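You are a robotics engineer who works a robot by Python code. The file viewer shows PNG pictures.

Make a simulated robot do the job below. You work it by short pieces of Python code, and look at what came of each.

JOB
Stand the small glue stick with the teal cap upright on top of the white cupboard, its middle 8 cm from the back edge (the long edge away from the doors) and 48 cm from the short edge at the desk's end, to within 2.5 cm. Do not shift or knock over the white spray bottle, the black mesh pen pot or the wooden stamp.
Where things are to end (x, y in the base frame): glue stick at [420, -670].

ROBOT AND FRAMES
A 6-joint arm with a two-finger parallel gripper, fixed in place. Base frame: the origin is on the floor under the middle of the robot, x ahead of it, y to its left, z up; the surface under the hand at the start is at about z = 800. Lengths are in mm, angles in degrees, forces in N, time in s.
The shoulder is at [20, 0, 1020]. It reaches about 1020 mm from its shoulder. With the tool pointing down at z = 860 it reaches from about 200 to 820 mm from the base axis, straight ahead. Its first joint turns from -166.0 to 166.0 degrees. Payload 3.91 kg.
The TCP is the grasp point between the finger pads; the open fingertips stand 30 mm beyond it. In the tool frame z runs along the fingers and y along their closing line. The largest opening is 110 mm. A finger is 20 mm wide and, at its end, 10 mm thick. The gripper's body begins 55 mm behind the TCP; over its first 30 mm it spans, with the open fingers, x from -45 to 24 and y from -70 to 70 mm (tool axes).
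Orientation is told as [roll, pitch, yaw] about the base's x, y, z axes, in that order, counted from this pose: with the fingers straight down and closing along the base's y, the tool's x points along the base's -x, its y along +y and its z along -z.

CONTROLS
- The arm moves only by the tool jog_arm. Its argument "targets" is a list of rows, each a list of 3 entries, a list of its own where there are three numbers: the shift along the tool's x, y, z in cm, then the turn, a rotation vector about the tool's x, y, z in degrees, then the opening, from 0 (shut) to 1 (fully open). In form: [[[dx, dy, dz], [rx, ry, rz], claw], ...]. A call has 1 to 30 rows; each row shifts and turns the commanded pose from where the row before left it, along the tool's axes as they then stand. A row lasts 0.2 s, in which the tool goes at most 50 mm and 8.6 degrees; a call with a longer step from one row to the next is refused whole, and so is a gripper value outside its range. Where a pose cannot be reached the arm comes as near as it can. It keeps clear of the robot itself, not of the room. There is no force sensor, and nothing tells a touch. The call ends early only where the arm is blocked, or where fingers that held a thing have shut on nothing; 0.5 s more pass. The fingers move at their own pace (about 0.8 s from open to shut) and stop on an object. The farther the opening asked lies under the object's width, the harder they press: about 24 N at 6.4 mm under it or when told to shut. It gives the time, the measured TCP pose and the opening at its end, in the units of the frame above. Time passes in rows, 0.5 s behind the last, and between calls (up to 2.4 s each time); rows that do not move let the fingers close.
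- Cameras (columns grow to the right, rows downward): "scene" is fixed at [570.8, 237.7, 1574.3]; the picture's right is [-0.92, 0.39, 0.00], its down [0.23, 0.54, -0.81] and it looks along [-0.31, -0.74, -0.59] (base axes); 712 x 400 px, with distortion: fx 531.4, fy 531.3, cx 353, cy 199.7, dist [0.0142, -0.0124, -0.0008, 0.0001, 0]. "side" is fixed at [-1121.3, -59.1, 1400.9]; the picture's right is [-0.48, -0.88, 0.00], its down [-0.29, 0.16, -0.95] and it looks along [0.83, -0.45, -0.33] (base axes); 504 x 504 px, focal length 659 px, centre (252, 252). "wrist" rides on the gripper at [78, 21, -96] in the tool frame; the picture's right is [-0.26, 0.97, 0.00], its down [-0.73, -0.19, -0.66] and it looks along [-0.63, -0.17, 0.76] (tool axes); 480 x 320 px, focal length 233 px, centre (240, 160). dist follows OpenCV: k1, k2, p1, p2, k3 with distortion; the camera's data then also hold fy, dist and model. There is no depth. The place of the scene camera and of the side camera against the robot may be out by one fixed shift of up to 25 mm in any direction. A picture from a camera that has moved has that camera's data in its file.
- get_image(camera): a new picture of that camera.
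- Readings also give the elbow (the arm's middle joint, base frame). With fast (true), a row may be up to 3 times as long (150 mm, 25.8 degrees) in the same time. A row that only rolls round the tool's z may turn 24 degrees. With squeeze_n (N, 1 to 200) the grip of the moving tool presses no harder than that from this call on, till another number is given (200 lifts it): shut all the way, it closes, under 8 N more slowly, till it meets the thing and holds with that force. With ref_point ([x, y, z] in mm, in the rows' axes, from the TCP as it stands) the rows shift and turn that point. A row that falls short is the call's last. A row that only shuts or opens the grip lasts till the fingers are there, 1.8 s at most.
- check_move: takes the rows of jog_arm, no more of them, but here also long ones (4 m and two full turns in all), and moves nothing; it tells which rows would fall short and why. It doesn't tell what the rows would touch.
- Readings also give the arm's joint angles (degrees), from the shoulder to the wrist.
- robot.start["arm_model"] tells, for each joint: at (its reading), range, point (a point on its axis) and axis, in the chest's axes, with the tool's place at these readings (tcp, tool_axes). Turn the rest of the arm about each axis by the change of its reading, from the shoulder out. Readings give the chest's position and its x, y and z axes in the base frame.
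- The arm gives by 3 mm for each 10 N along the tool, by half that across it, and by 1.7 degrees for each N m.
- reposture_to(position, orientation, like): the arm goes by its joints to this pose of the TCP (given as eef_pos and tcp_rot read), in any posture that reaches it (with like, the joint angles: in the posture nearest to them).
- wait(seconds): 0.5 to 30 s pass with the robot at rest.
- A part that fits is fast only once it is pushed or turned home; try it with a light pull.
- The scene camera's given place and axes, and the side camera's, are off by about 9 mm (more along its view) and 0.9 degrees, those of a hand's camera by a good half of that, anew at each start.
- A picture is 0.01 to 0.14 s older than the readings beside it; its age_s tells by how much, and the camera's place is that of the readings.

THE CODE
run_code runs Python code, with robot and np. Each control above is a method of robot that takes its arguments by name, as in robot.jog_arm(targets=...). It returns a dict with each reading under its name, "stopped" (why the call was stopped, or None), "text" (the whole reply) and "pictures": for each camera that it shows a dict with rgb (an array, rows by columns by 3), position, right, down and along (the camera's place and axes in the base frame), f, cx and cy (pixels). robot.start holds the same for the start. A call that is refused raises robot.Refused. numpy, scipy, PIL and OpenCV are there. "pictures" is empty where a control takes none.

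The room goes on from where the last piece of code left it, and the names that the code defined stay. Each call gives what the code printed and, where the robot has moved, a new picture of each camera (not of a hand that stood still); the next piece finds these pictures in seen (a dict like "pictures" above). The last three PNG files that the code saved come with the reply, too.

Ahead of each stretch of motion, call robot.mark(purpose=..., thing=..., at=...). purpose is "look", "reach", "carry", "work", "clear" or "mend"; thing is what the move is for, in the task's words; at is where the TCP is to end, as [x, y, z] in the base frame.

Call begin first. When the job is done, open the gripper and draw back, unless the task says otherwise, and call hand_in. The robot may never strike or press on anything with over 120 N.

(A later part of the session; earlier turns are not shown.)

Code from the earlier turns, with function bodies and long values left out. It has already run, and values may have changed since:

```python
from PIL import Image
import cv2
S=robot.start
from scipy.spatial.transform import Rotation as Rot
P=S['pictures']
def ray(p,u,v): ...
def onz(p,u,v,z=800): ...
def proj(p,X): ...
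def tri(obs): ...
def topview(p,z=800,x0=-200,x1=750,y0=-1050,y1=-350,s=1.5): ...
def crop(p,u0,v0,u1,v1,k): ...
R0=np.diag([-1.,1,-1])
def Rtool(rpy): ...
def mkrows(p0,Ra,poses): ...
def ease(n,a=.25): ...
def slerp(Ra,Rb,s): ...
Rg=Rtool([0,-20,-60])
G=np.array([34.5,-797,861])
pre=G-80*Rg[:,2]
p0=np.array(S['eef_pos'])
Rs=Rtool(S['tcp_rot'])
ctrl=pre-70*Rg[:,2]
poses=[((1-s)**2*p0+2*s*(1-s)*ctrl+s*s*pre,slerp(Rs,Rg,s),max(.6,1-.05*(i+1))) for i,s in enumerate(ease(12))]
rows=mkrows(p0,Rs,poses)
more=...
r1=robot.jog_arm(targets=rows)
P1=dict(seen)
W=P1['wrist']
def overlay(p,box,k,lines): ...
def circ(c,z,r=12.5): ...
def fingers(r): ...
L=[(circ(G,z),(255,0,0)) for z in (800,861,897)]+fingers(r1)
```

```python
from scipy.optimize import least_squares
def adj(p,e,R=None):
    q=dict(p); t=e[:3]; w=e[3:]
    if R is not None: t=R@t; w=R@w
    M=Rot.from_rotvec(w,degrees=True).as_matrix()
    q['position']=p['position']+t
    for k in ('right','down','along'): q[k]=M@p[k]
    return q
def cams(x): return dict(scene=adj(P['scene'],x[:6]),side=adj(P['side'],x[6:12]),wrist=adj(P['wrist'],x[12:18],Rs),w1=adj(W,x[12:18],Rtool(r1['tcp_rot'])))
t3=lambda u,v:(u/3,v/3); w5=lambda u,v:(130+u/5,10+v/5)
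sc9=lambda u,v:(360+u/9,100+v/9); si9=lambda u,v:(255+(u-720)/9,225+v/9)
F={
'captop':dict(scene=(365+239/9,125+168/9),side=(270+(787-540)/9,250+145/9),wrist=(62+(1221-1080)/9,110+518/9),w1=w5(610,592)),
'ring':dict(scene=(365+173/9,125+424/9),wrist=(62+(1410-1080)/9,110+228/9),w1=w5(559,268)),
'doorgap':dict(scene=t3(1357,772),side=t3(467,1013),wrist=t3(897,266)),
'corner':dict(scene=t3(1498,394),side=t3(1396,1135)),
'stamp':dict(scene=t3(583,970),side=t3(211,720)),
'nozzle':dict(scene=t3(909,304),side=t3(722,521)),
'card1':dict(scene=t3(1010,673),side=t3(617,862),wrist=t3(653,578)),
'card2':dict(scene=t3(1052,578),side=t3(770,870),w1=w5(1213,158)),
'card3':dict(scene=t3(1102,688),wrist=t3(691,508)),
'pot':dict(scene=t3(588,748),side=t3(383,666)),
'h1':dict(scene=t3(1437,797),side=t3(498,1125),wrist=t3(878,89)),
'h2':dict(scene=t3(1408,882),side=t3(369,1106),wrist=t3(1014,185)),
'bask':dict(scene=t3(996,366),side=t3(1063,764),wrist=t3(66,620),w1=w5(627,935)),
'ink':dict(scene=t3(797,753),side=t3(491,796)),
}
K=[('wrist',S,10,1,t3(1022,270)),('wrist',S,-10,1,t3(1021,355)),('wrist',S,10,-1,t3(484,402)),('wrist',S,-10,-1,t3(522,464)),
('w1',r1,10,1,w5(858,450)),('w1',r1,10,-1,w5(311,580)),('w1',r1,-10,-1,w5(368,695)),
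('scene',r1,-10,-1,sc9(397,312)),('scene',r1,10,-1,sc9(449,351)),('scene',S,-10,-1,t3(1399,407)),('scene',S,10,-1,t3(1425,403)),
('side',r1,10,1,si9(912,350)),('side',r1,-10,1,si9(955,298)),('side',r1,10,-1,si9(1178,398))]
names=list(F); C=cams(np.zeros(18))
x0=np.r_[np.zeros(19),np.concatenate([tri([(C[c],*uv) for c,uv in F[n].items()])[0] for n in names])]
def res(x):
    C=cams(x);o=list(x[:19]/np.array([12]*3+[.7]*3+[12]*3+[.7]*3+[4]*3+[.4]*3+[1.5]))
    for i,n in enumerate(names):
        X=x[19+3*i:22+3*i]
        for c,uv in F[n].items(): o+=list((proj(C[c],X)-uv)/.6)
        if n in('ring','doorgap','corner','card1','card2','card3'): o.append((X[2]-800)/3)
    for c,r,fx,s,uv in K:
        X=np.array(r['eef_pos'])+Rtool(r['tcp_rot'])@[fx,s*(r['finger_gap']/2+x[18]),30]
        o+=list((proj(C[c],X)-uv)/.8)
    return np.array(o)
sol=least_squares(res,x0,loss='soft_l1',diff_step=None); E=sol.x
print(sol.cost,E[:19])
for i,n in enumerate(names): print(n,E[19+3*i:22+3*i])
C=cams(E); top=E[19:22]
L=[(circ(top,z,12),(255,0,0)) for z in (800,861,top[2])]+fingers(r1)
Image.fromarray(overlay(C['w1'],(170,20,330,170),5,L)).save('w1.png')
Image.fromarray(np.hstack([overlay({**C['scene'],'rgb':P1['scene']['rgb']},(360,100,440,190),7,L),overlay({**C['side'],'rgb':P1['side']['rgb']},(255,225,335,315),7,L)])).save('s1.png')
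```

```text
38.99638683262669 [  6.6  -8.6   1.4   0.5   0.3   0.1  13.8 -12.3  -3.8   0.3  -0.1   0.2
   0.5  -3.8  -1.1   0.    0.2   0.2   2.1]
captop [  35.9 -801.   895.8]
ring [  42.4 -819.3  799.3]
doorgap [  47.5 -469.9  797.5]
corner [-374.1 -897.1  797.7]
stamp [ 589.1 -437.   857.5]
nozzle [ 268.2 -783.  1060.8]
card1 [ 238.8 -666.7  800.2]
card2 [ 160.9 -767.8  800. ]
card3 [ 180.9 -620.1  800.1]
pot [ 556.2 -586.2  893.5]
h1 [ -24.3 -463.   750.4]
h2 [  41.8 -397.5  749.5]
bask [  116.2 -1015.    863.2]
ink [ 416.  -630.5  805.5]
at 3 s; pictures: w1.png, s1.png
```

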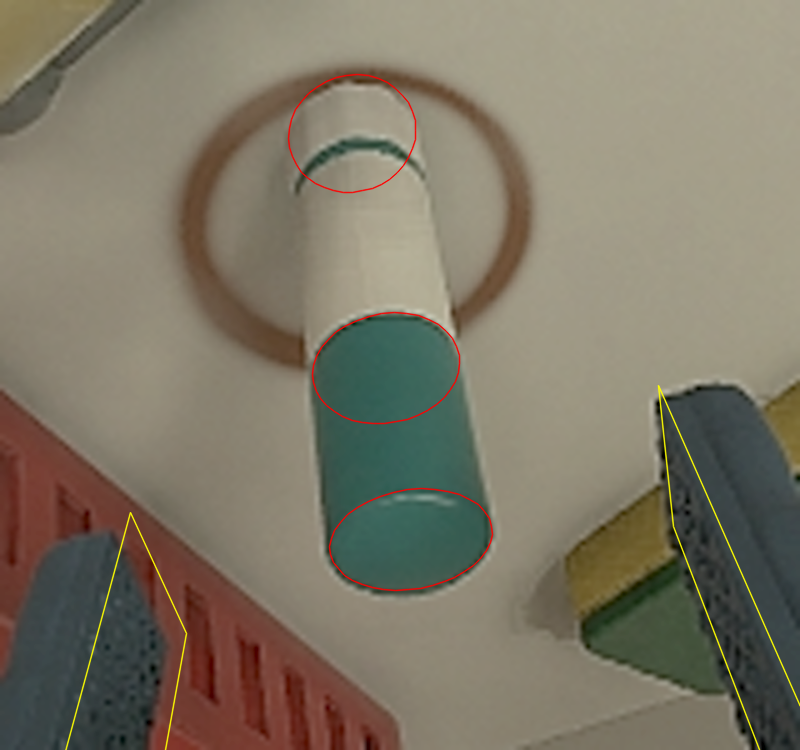

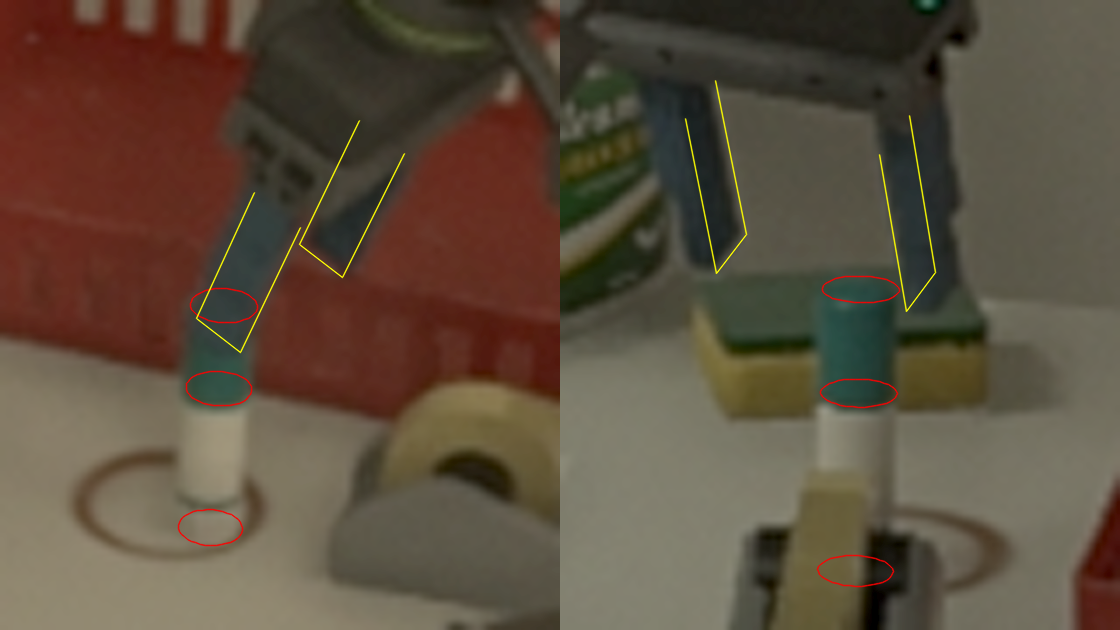

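```python
G=np.array([36.,-801,858]); pc=(pre+np.array(r1['eef_pos']))/2
robot.mark(purpose="reach",thing="small glue stick with the teal cap",at=G.tolist())
poses=[(pc+(G-pc)*s,Rg,.6) for s in ease(6,.35)]+[(G,Rg,0.)]
r2=robot.jog_arm(targets=mkrows(pc,Rg,poses),squeeze_n=12); print(r2['text'],r2['stopped'])
```

```text
t: 6.8
eef_pos: [35.9, -800.7, 857.8]
tcp_rot: [0.1, -20.0, -59.9]
finger_gap: 24.4
joint angles: [91.5, 66.8, 0.0, 42.9, 12.8, 53.8, -37.7]
elbow: [12.6, -370.9, 1212.8]
joints allow a turn about the tool's z of: [210.0, -130.0]
chest position: [-0.5, -0.4, 1019.2]
chest axes: [[1.0, 0.0, 0.0], [0.0, 1.0, 0.0], [0.0, 0.0, 1.0]] None
at 7 s; pictures: scene, wrist, side
```

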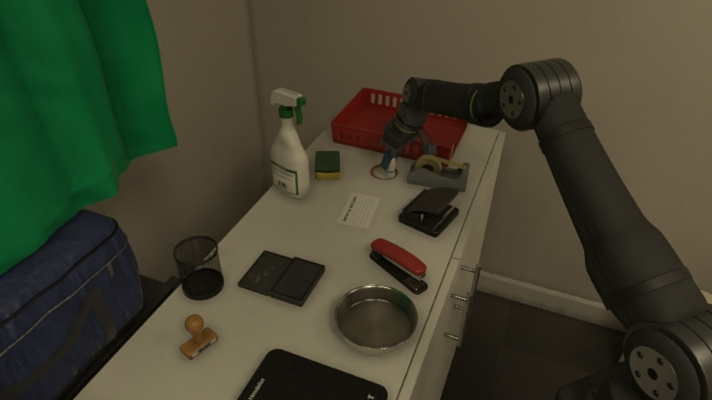

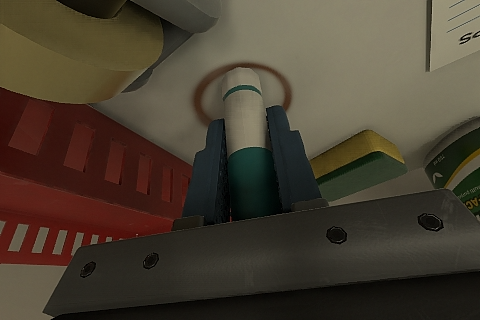

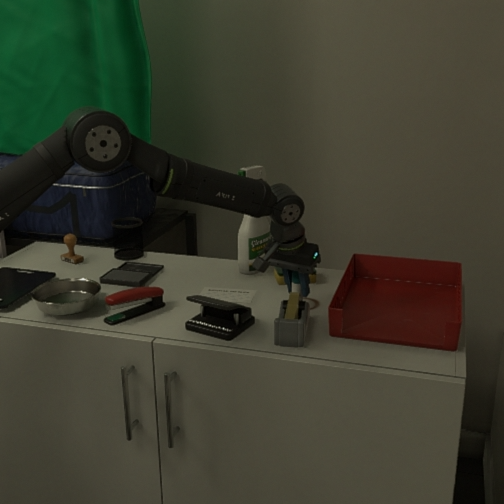

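```python
P2=dict(seen)
from scipy.interpolate import BSpline
T=np.array([420.,-670,858]); H=T+[0,0,20]
cp=np.array([G,G+[0,0,45],[50,-775,935],[140,-680,945],[280,-640,945],[405,-663,935],[420,-670,905],H],float)
k=3; kn=np.r_[[0]*k,np.linspace(0,1,len(cp)-k+1),[1]*k]
Q=BSpline(kn,cp,k)(np.linspace(0,1,600)); d=np.r_[0,np.cumsum(np.linalg.norm(np.diff(Q,axis=0),axis=1))]
path=[np.array([np.interp(s*d[-1],d,Q[:,j]) for j in range(3)]) for s in ease(20,.3)]
body=np.array([[x,y,z] for x in(-45,24) for y in np.linspace(-70,70,15) for z in(-55,-120)])@Rg.T
for nm,c,r in [('nozzle',(265,-778),12),('bottle',(292,-833),48),('pot',(556,-586),45)]:
    cl=min(np.linalg.norm((q+body)[:,:2]-c,axis=1).min() for q in path)-r; print(nm,round(cl)); assert cl>35
rows=mkrows(G,Rg,[(q,Rg,0) for q in path])
ck=robot.check_move(targets=rows)['text']; print(ck); assert 'every row is in reach' in ck
robot.mark(purpose="carry",thing="small glue stick with the teal cap",at=T.tolist())
r3=robot.jog_arm(targets=rows); print(r3['text'],r3['stopped'])
```

```text
nozzle 61
bottle 76
pot 45
every row is in reach
t: 9.3
eef_pos: [156.6, -684.9, 942.2]
tcp_rot: [-0.1, -20.1, -60.0]
finger_gap: 4.2
joint angles: [80.8, 46.3, 0.0, 68.8, 9.5, 46.5, -26.2]
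elbow: [62.4, -278.3, 1332.5]
joints allow a turn about the tool's z of: [190.0, -140.0]
chest position: [-0.5, -0.4, 1019.2]
chest axes: [[1.0, 0.0, 0.0], [0.0, 1.0, 0.0], [0.0, 0.0, 1.0]]
stopped in row 9: the held thing left the tool; the commanded pose is now the measured one stopped in row 9: the held thing left the tool; the commanded pose is now the measured one
at 9 s; pictures: scene, wrist, side
```

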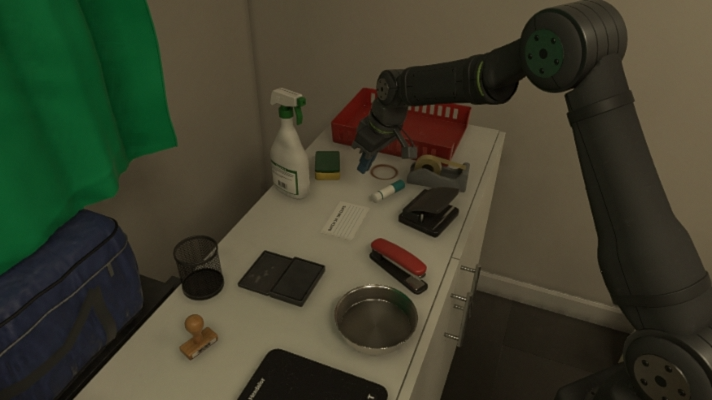

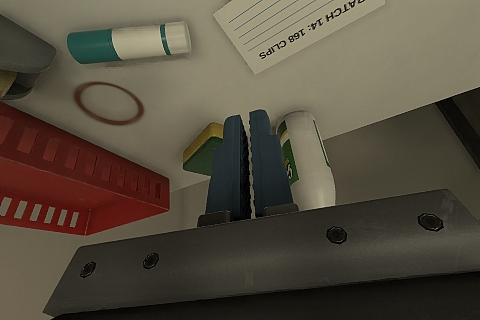

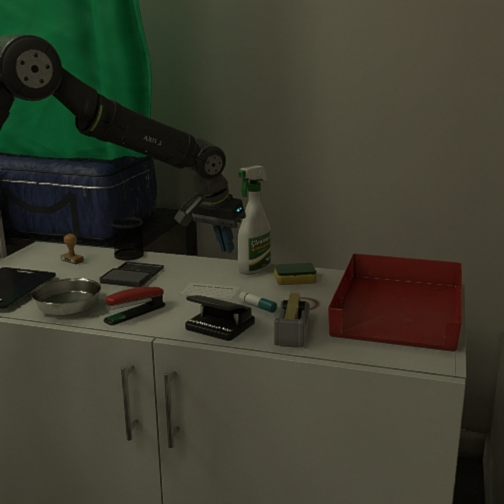

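```python
P3a=dict(seen)
P3={}
for c in ('scene','side','wrist'):
    g=robot.get_image(camera=c); P3[c]=g['pictures'][c]
print(g['text'])
Image.fromarray(np.vstack([crop(P3a['wrist'],0,0,400,130,4),crop(P3['wrist'],0,0,400,130,4)])).save('w3.png')
Image.fromarray(np.vstack([crop(P3['scene'],310,150,480,250,8),crop(P3['side'],170,270,340,350,8)])).save('s3.png')
Image.fromarray(np.hstack([crop(P2['wrist'],170,50,330,230,4),crop(P2['scene'],360,110,420,190,9),crop(P2['side'],270,245,330,325,9)])).save('g2.png')
```

```text
taken
at 9 s; pictures: w3.png, s3.png, g2.png
```

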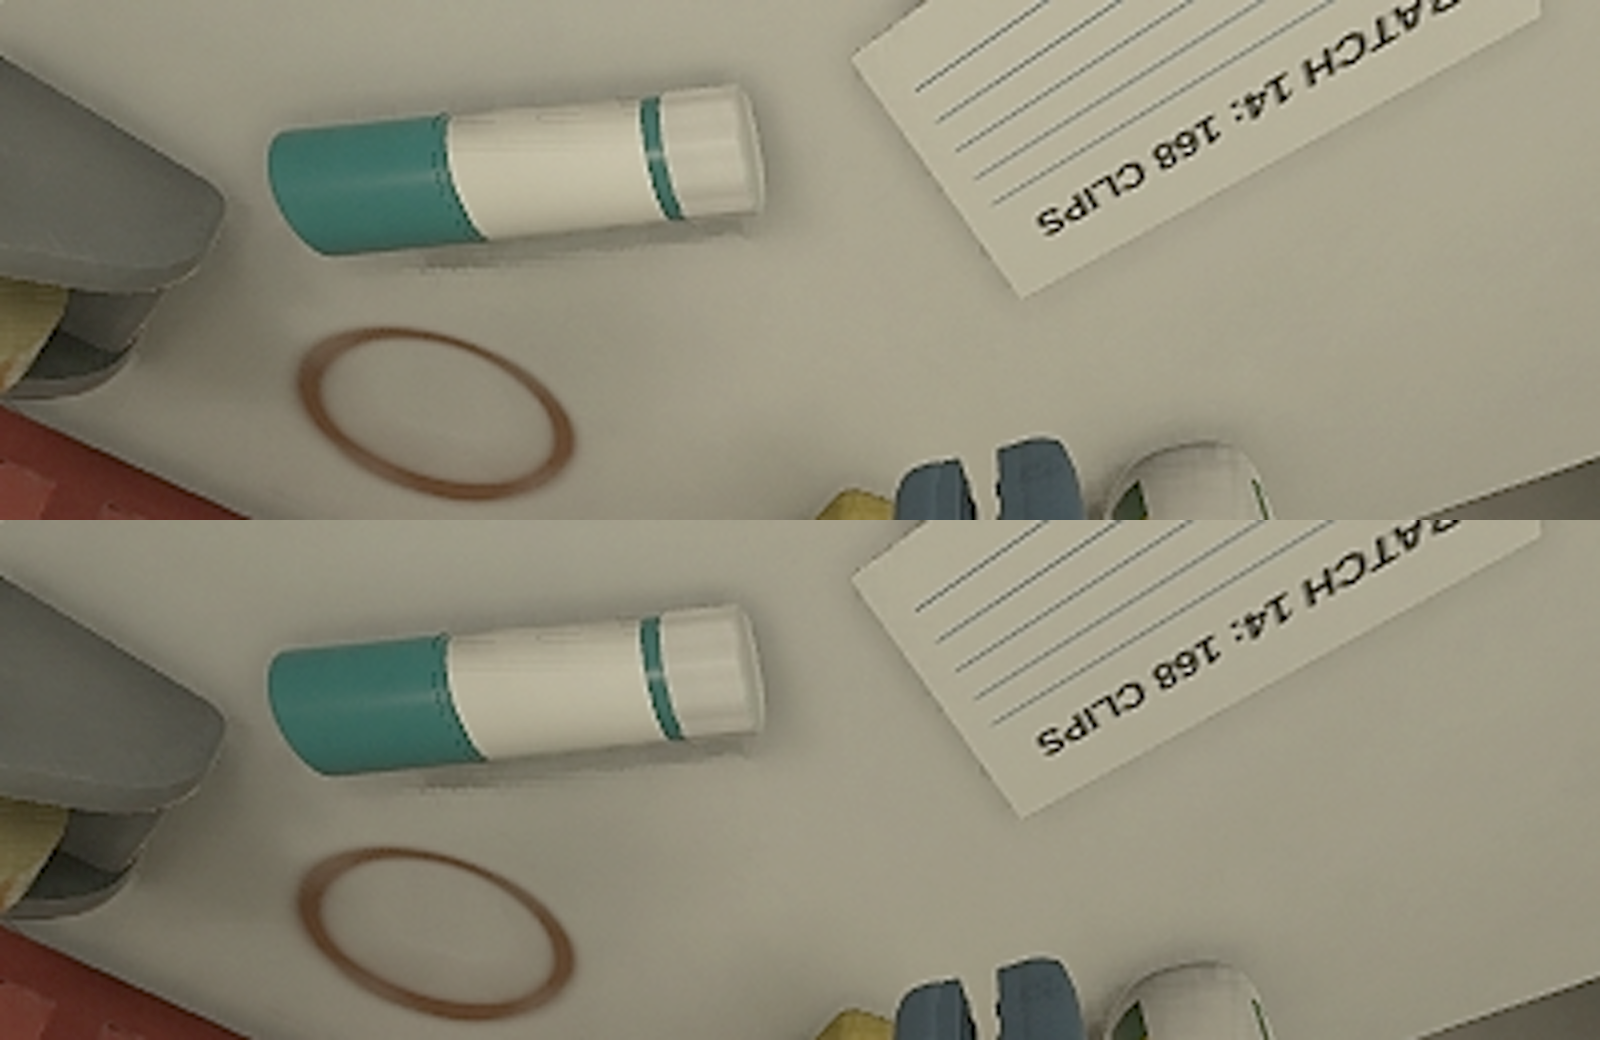

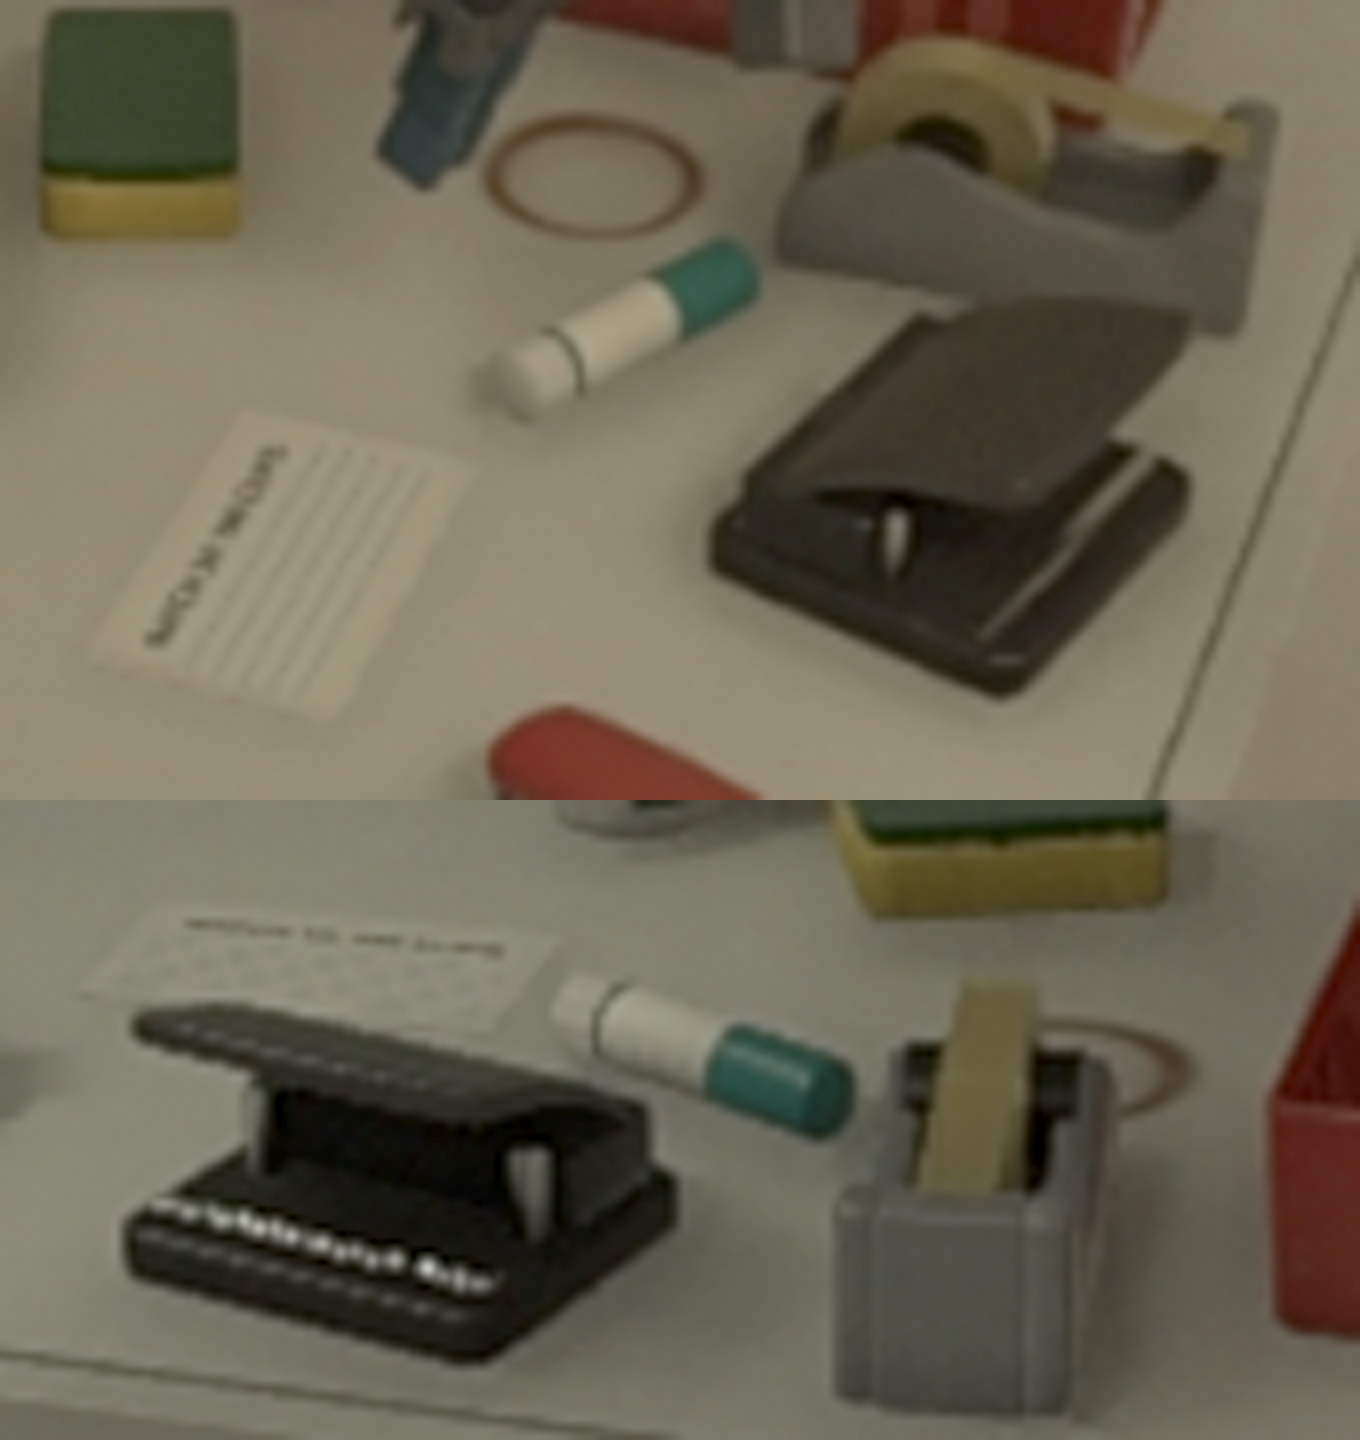

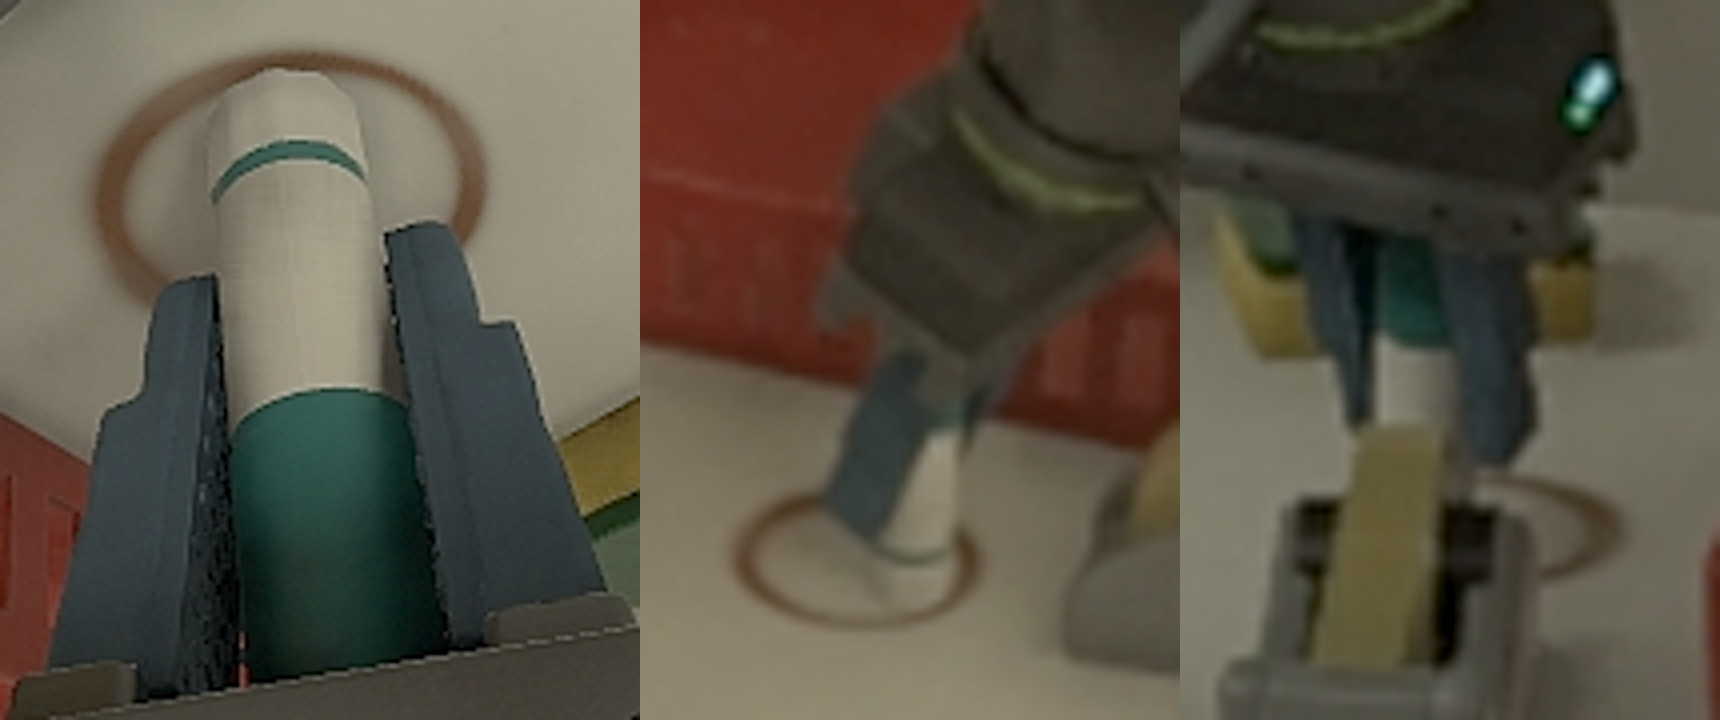

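```python
def cal(Pn,r): return dict(scene=adj(Pn['scene'],E[:6]),side=adj(Pn['side'],E[6:12]),wrist=adj(Pn['wrist'],E[12:18],Rtool(r['tcp_rot'])))
C3=cal(P3,r3); C0=cal(P,S); C1=cal(P1,r1); C2=cal(P2,r2)
s8=lambda u,v:(310+u/8,150+v/8); d8=lambda u,v:(170+u/8,270+(v-800)/8)
print('cap end',onz(C3['wrist'],300/4,194/4,812.3),onz(C3['scene'],*s8(738,268),812.3),onz(C3['side'],*d8(830,1098),812.3))
print('base end',onz(C3['wrist'],748/4,149/4,812.3),onz(C3['scene'],*s8(515,386),812.3))
old=np.array([onz(C0['scene'],u/3,v/3) for u,v in [(1010,673),(1052,578),(1141,591),(1102,688)]])
new=np.array([onz(C3['scene'],*s8(u,v)) for u,v in [(88,660),(243,410),(478,463),(335,724)]])
print(old,new,(new-old).mean(0),[np.degrees(np.arctan2(*(a[0]-a[1]+a[3]-a[2])[1::-1])) for a in (old,new)])
def box(r,xs,ys,zs,col=(255,255,0),R=None,p=None):
    if R is None: R=Rtool(r['tcp_rot']);p=np.array(r['eef_pos'])
    V=lambda i,j,k:p+R@np.array([xs[i],ys[j],zs[k]])
    return [([V(0,0,k),V(1,0,k),V(1,1,k),V(0,1,k),V(0,0,k)],col) for k in(0,1)]+[([V(i,j,0),V(i,j,1)],col) for i in(0,1) for j in(0,1)]
def cambox(w): return box(None,(-14,14),(-14,14),(-28,0),(255,0,0),np.c_[w['right'],w['down'],w['along']],w['position'])
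L=box(S,(-45,24),(-70,70),(-85,-55))+cambox(C0['wrist'])
Image.fromarray(np.hstack([overlay(C0['scene'],(450,0,570,170),7,L),overlay(C0['side'],(140,85,260,255),7,L)])).save('h0.png')
L=box(r3,(-45,24),(-70,70),(-85,-55))+cambox(C3['wrist'])
Image.fromarray(np.hstack([overlay(C3['scene'],(335,55,455,185),7,L),overlay(C3['side'],(150,130,270,260),7,L)])).save('h3.png')
```

```text
cap end [  30.1 -739.9  812.3] [  32.1 -739.5  812.3] [  33.8 -739.1  812.3]
base end [ 121.9 -709.2  812.3] [ 123.5 -708.5  812.3]
[[ 239.3 -663.4  800. ]
 [ 161.5 -767.3  800. ]
 [ 100.4 -722.8  800. ]
 [ 180.9 -620.3  800. ]] [[ 282.8 -649.4  800. ]
 [ 198.5 -743.4  800. ]
 [ 142.8 -692.1  800. ]
 [ 228.5 -597.6  800. ]] [42.7 22.8  0. ] [np.float64(52.50518320561244), np.float64(47.956269629019275)]
at 9 s; pictures: h0.png, h3.png
```

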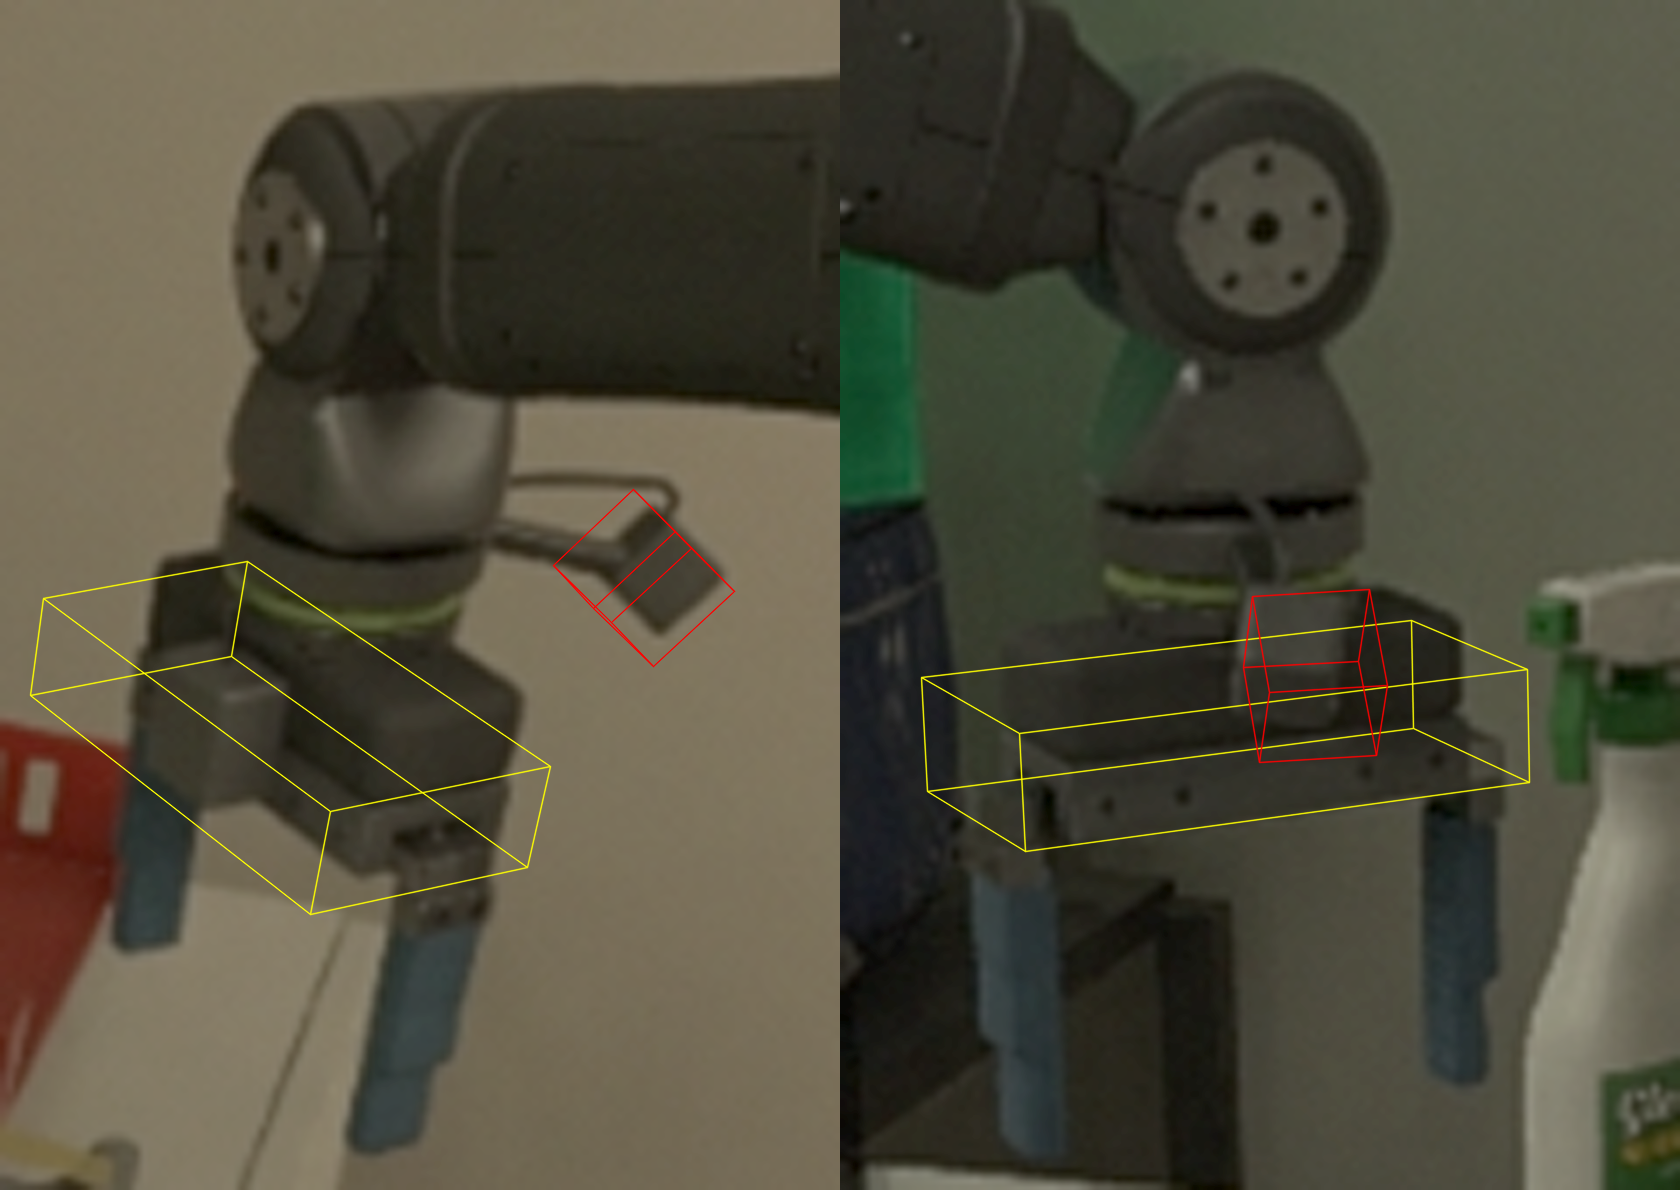

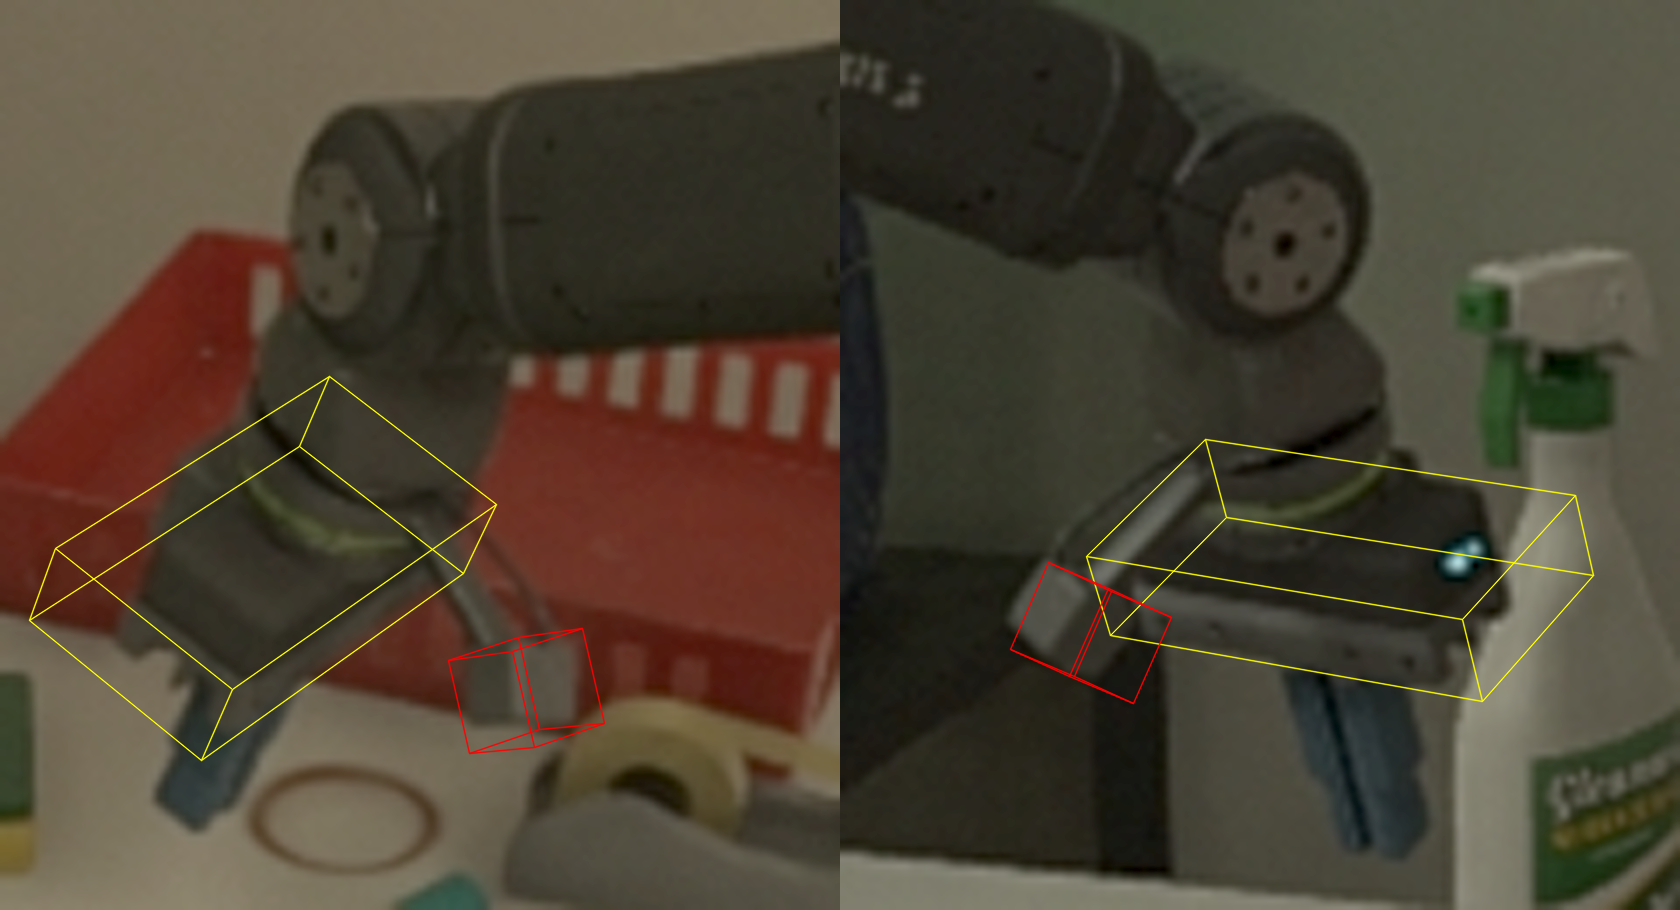

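```python
print('ring',*tri([(C3['wrist'],437/4,412/4),(C3['scene'],*s8(594,178)),(C1['wrist'],*w5(559,268)),(C0['wrist'],62+330/9,110+228/9)]))
print('cardc',*tri([(C3['wrist'],851/4,60/4),(C3['scene'],*s8(478,463)),(C3['side'],*d8(492,1032))]))
print('cardd',*tri([(C3['wrist'],1022/4,299/4),(C3['scene'],*s8(243,410)),(C3['side'],*d8(565,932))]))
print('card old',*tri([(C1['wrist'],*w5(1213,158)),(C2['wrist'],430,71),(C0['scene'],*t3(1052,578)),(C0['side'],*t3(770,870))]))
AM=S['arm_model']
def fk(q):
    R=np.eye(3);t=np.zeros(3);pts=[]
    for i in range(7):
        c=np.array(AM['point'][i]);pts.append(R@c+t)
        Ri=Rot.from_rotvec(np.array(AM['axis'][i])*(q[i]-AM['at'][i]),degrees=True).as_matrix()
        t=R@(c-Ri@c)+t;R=R@Ri
    o=np.array([0,0,1020.]);return R@np.array(AM['tcp'])+t+o,R@np.array(AM['tool_axes']).T,np.array(pts)+o
def ik(p,R,q0):
    def f(q):
        a,B,_=fk(q);return np.r_[a-p,3*Rot.from_matrix(B.T@R).as_rotvec(degrees=True),1e-3*(q-q0)]
    return least_squares(f,q0).x
def spl(cp,ss):
    cp=np.array(cp,float);k=min(3,len(cp)-1);kn=np.r_[[0]*k,np.linspace(0,1,len(cp)-k+1),[1]*k]
    Q=BSpline(kn,cp,k)(np.linspace(0,1,600)); d=np.r_[0,np.cumsum(np.linalg.norm(np.diff(Q,axis=0),axis=1))]
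    return [np.array([np.interp(s*d[-1],d,Q[:,j]) for j in range(3)]) for s in ss]
capE=np.array([31,-739.7,812.3]);baseE=np.array([122.5,-709,812.3]);a=(baseE-capE)/np.linalg.norm(baseE-capE)
yaw=np.degrees(np.arctan2(a[1],a[0]));Rp=Rtool([0,-15,yaw]);Rq=Rtool([0,75,98])
gp=baseE-54*a; dz=(833.3-812.3)/np.cos(np.radians(15)); G2=gp-dz*Rp[:,2]
T2=np.array([420,-670,854.])-dz*Rq[:,2]
print(yaw,G2,T2)
p3=np.array(r3['eef_pos']);R3=Rtool(r3['tcp_rot']); pre2=G2-40*Rp[:,2]
n=13; ss=ease(n)
appr=[(q,slerp(R3,Rp,s),.5) for q,s in zip(spl([p3,[90,-715,945],pre2-50*Rp[:,2],pre2],ss),ss)]
n=26; ss=ease(n,.25); sr=np.r_[0,0,0,ease(20,.22),1,1,1]
cpos=spl([G2,G2+[0,0,45],[100,-700,915],[230,-650,920],[380,-645,920],T2+[0,0,50],T2+[0,0,20]],ss)
carry=[(q,Rtool([0,-15+90*s,yaw+(98-yaw)*s]),0) for q,s in zip(cpos,sr)]
q=np.array(r3['joint angles'])
for p,R,g in appr+[(G2,Rp,.5)]+carry:
    q=ik(p,R,q); pts=fk(q)[2]
    B=p+np.array([[x,y,z] for x in(-45,24) for y in np.linspace(-70,70,15) for z in(-55,-120)])@R.T
    print(p,q[[0,1,3,4,5,6]],'wrist',pts[5],'cam',p+R@[78,21,-96],'low',round(B[:,2].min()),'noz',round(np.linalg.norm(B[:,:2]-[265,-778],axis=1).min()))
for ps,p_,R_ in((appr,p3,R3),(carry,G2,Rp)):
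    rr=mkrows(p_,R_,ps);print(max(np.linalg.norm(r[0]) for r in rr),max(np.linalg.norm(r[1]) for r in rr))
```

```text
ring [  41.9 -820.4  798.9] [1.8, 1.4, 1.6, 1.8]
cardc [ 142.5 -691.2  801. ] [1.2, 0.7, 0.8]
cardd [ 198.4 -743.1  801.3] [0.8, 0.9, 0.8]
card old [ 161.5 -767.2  800.8] [1.3, 0.7, 0.6, 0.8]
18.547587824953336 [  66.  -728.   833.3] [ 417.1 -649.2  859.6]
[ 154.4 -685.9  942.3] [ 81.1  46.4  68.6  10.1  46.7 -28. ] wrist [ 118.4 -625.6 1134.9] cam [ 117.5 -584.1 1005.7] low 986 noz 113
[ 147.7 -688.9  942.4] [ 82.   46.9  67.7  11.6  48.1 -33.4] wrist [ 108.8 -631.3 1135.3] cam [ 104.6 -589.8 1006.2] low 986 noz 117
[ 136.7 -693.9  942.2] [ 83.5  47.9  65.9  13.6  50.6 -41.9] wrist [  93.1 -641.3 1135.5] cam [  83.6 -600.2 1006.6] low 985 noz 124
[ 122.3 -700.4  941. ] [ 85.3  49.4  63.2  15.6  54.2 -52.3] wrist [  73.7 -655.  1134.9] cam [  57.3 -615.2 1006.2] low 984 noz 134
[ 108.1 -706.8  938.6] [ 87.   51.2  60.1  16.9  58.1 -62. ] wrist [  55.4 -669.2 1133.1] cam [  32.4 -631.7 1004.8] low 982 noz 145
[  94.2 -713.   934.6] [ 88.4  53.3  56.8  17.6  62.1 -71. ] wrist [  38.6 -683.8 1129.8] cam [   9.4 -649.5 1001.8] low 978 noz 156
[  80.9 -719.1  928.7] [ 89.7  55.6  53.2  17.8  66.1 -79.7] wrist [  23.6 -698.5 1124.4] cam [ -11.4 -668.2  996.9] low 973 noz 167
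[  68.9 -724.5  920.1] [ 90.7  58.2  49.6  17.5  69.9 -87.9] wrist [  11.1 -712.8 1116.4] cam [ -28.9 -687.3  989.3] low 965 noz 175
[  59.5 -728.9  908.3] [ 91.4  60.9  46.1  16.9  73.3 -95.8] wrist [   2.5 -726.  1105.2] cam [ -41.9 -706.   978.5] low 954 noz 178
[  54.6 -731.4  893.6] [  91.6   63.5   43.1   16.    76.  -103.3] wrist [  -0.4 -737.  1091. ] cam [ -48.3 -723.1  964.8] low 940 noz 174
[  54.4 -731.8  881.5] [  91.4   65.4   41.3   15.2   77.6 -108.8] wrist [   1.8 -743.8 1079.2] cam [ -48.3 -734.7  953.5] low 928 noz 167
[  55.6 -731.4  874.3] [  91.2   66.4   40.3   14.6   78.5 -112.1] wrist [   4.7 -747.1 1072.2] cam [ -46.4 -741.2  946.7] low 921 noz 161
[  56.2 -731.3  871.9] [  91.1   66.7   40.    14.4   78.8 -113.1] wrist [   5.8 -748.2 1069.9] cam [ -45.5 -743.2  944.5] low 919 noz 159
[  66.  -728.   833.3] [  90.3   68.8   41.7   14.7   74.9 -113.4] wrist [  15.7 -744.9 1031.3] cam [ -35.7 -739.9  905.8] low 880 noz 149
[  66. -728.  835.] [  90.3   68.7   41.7   14.7   75.  -113.4] wrist [  15.7 -744.9 1033. ] cam [ -35.7 -739.9  907.6] low 882 noz 149
[  66.1 -727.9  840.1] [  90.3   68.3   41.7   14.7   75.4 -113.3] wrist [  15.8 -744.8 1038.2] cam [ -35.6 -739.8  912.7] low 887 noz 149
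[  66.7 -727.4  848.7] [  90.3   67.6   41.8   14.6   76.  -113. ] wrist [  16.4 -744.3 1046.7] cam [ -34.9 -739.3  921.2] low 896 noz 148
[  68.6 -725.9  860.4] [  89.9   66.5   42.2   13.9   76.5 -112.9] wrist [  20.6 -742.6 1059. ] cam [ -32.1 -738.6  934.1] low 908 noz 145
[  73.4 -722.4  874.6] [  89.    64.7   43.2   12.    76.6 -113.1] wrist [  32.3 -738.1 1074.8] cam [ -24.5 -737.3  951.7] low 923 noz 137
[  83.2 -715.8  889.2] [  87.4   62.3   45.5    8.8   75.7 -113.5] wrist [  53.5 -728.9 1091.6] cam [  -9.7 -733.7  971.6] low 940 noz 122
[  99.3 -706.1  900.9] [  84.8   59.4   48.9    4.4   73.5 -113.9] wrist [  85.  -713.7 1105.3] cam [  14.  -727.3  990.5] low 954 noz 101
[ 117.9 -696.3  908.1] [  81.7   56.7   52.9   -1.2   69.9 -114.1] wrist [ 121.6 -693.9 1113.1] cam [  42.7 -719.9 1005.8] low 962 noz 85
[ 137.7 -687.2  912.7] [  78.4   54.4   56.9   -6.8   65.8 -113.7] wrist [ 157.4 -671.9 1116.1] cam [  73.  -711.1 1017.4] low 962 noz 80
[ 158.2 -679.   915.5] [  75.2   52.4   60.8  -12.8   61.4 -112.6] wrist [ 191.2 -648.2 1115.5] cam [ 103.7 -701.1 1026.3] low 959 noz 76
[ 179.2 -671.7  917.3] [  72.    50.7   64.5  -19.1   56.8 -110.7] wrist [ 222.6 -623.3 1111.7] cam [ 134.5 -690.  1033. ] low 955 noz 67
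[ 200.5 -665.3  918.3] [  68.9   49.4   68.   -26.1   52.2 -107.8] wrist [ 250.9 -597.9 1105.2] cam [ 164.7 -678.1 1037.9] low 950 noz 72
[ 222.1 -659.9  918.9] [  65.9   48.5   71.2  -34.    47.7 -103.7] wrist [ 276.  -572.7 1096.5] cam [ 193.9 -665.5 1041.1] low 944 noz 89
[ 243.9 -655.6  919.3] [ 63.2  48.   74.1 -43.   43.5 -98.3] wrist [ 297.6 -548.5 1085.7] cam [ 221.9 -652.6 1042.8] low 938 noz 113
[ 265.9 -652.3  919.6] [ 60.6  47.8  76.7 -53.5  39.8 -91.2] wrist [ 315.9 -525.9 1073.1] cam [ 248.3 -639.7 1043.2] low 931 noz 136
[ 288.1 -649.9  919.7] [ 58.4  48.   79.  -65.7  36.8 -82.4] wrist [ 330.8 -505.5 1058.8] cam [ 272.9 -627.1 1042.1] low 924 noz 154
[ 310.3 -648.2  919.5] [ 56.5  48.6  80.9 -79.5  35.  -71.8] wrist [ 342.7 -487.7 1042.8] cam [ 295.6 -614.9 1039.5] low 917 noz 166
[ 332.5 -647.3  919. ] [ 55.   49.6  82.4 -94.4  34.5 -60.1] wrist [ 351.8 -473.  1025.3] cam [ 316.2 -603.5 1035.5] low 909 noz 172
[ 354.7 -646.9  918. ] [  53.7   51.1   83.3 -109.4   35.6  -48.3] wrist [ 358.8 -461.8 1006.2] cam [ 334.9 -593.3 1029.7] low 901 noz 173
[ 376.9 -647.1  916.2] [  52.7   52.8   83.1 -120.    37.7  -40.2] wrist [ 367.6 -455.8  989.3] cam [ 352.9 -586.3 1023.3] low 894 noz 175
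[ 395.4 -647.7  912.5] [  51.9   54.7   82.3 -126.7   39.6  -35. ] wrist [ 376.  -453.3  974.5] cam [ 367.7 -582.2 1015.8] low 886 noz 177
[ 408.6 -648.5  904.9] [  51.3   56.5   81.2 -130.5   41.2  -32. ] wrist [ 383.1 -452.7  960.2] cam [ 378.6 -580.4 1005.9] low 876 noz 180
[ 414.9 -649.   894.8] [  51.    58.1   80.4 -132.    42.1  -30.6] wrist [ 387.3 -452.9  947.9] cam [ 384.  -580.1  995. ] low 866 noz 182
[ 416.7 -649.2  886.5] [  50.8   59.1   79.9 -132.3   42.5  -30.1] wrist [ 389.2 -453.1  939.5] cam [ 385.8 -580.3  986.7] low 857 noz 182
[ 417.1 -649.2  881.3] [  50.8   59.7   79.8 -132.6   42.8  -29.7] wrist [ 389.5 -453.1  934.4] cam [ 386.2 -580.3  981.5] low 852 noz 182
[ 417.1 -649.2  879.6] [  50.8   59.9   79.7 -132.7   42.9  -29.6] wrist [ 389.5 -453.1  932.7] cam [ 386.2 -580.3  979.8] low 850 noz 182
1.5781782473015515 8.057584988478244
2.2266046157819184 7.676383684531156
at 9 s; pictures: none, as the robot has not moved
```

```python
rows=mkrows(p3,R3,appr)
ck=robot.check_move(targets=mkrows(p3,R3,appr+[(G2,Rp,.5)]+carry[1::2]+[(T2,Rq,0)]))['text']; print(ck); assert 'every row is in reach' in ck
robot.mark(purpose="mend",thing="small glue stick with the teal cap",at=pre2.tolist())
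r4=robot.jog_arm(targets=rows,squeeze_n=200); print(r4['text'],r4['stopped'])
```

```text
every row is in reach
t: 12.4
eef_pos: [55.2, -733.7, 873.6]
tcp_rot: [-0.1, -15.0, 18.8]
finger_gap: 55.1
joint angles: [91.1, 66.7, 0.0, 39.8, 14.4, 78.9, -113.4]
elbow: [15.0, -374.7, 1215.9]
joints allow a turn about the tool's z of: [280.0, -60.0]
chest position: [-0.5, -0.4, 1019.2]
chest axes: [[1.0, 0.0, 0.0], [0.0, 1.0, 0.0], [0.0, 0.0, 1.0]] None
at 12 s; pictures: scene, wrist, side
```

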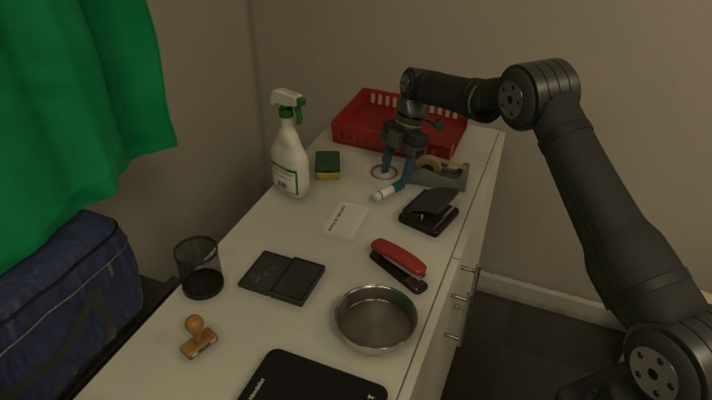

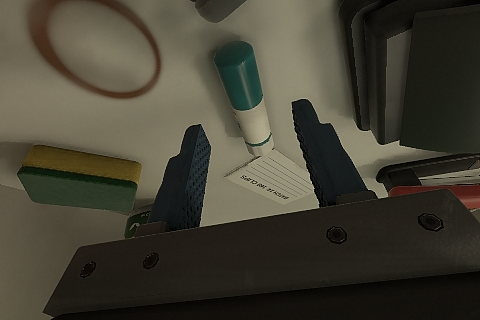

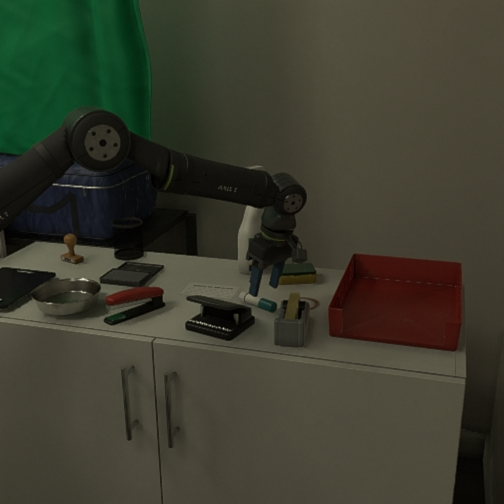

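```python
P4=dict(seen);C4=cal(P4,r4)
def cyl(b,ax,hs=(0,14,61,96),r=12.3,col=(255,0,0)):
    u=np.cross(ax,[.3,.9,.1]);u/=np.linalg.norm(u);v=np.cross(ax,u)
    return [([b+h*ax+r*(np.cos(t)*u+np.sin(t)*v) for t in np.linspace(0,2*np.pi,40)],col) for h in hs]
L=cyl(baseE,-a)+fingers(r4)
Image.fromarray(overlay(C4['wrist'],(160,20,340,190),6,L)).save('w4.png')
Image.fromarray(np.hstack([overlay(C4['scene'],(360,110,460,210),8,L),overlay(C4['side'],(220,230,320,330),8,L)])).save('s4.png')
```

```text
at 12 s; pictures: w4.png, s4.png
```

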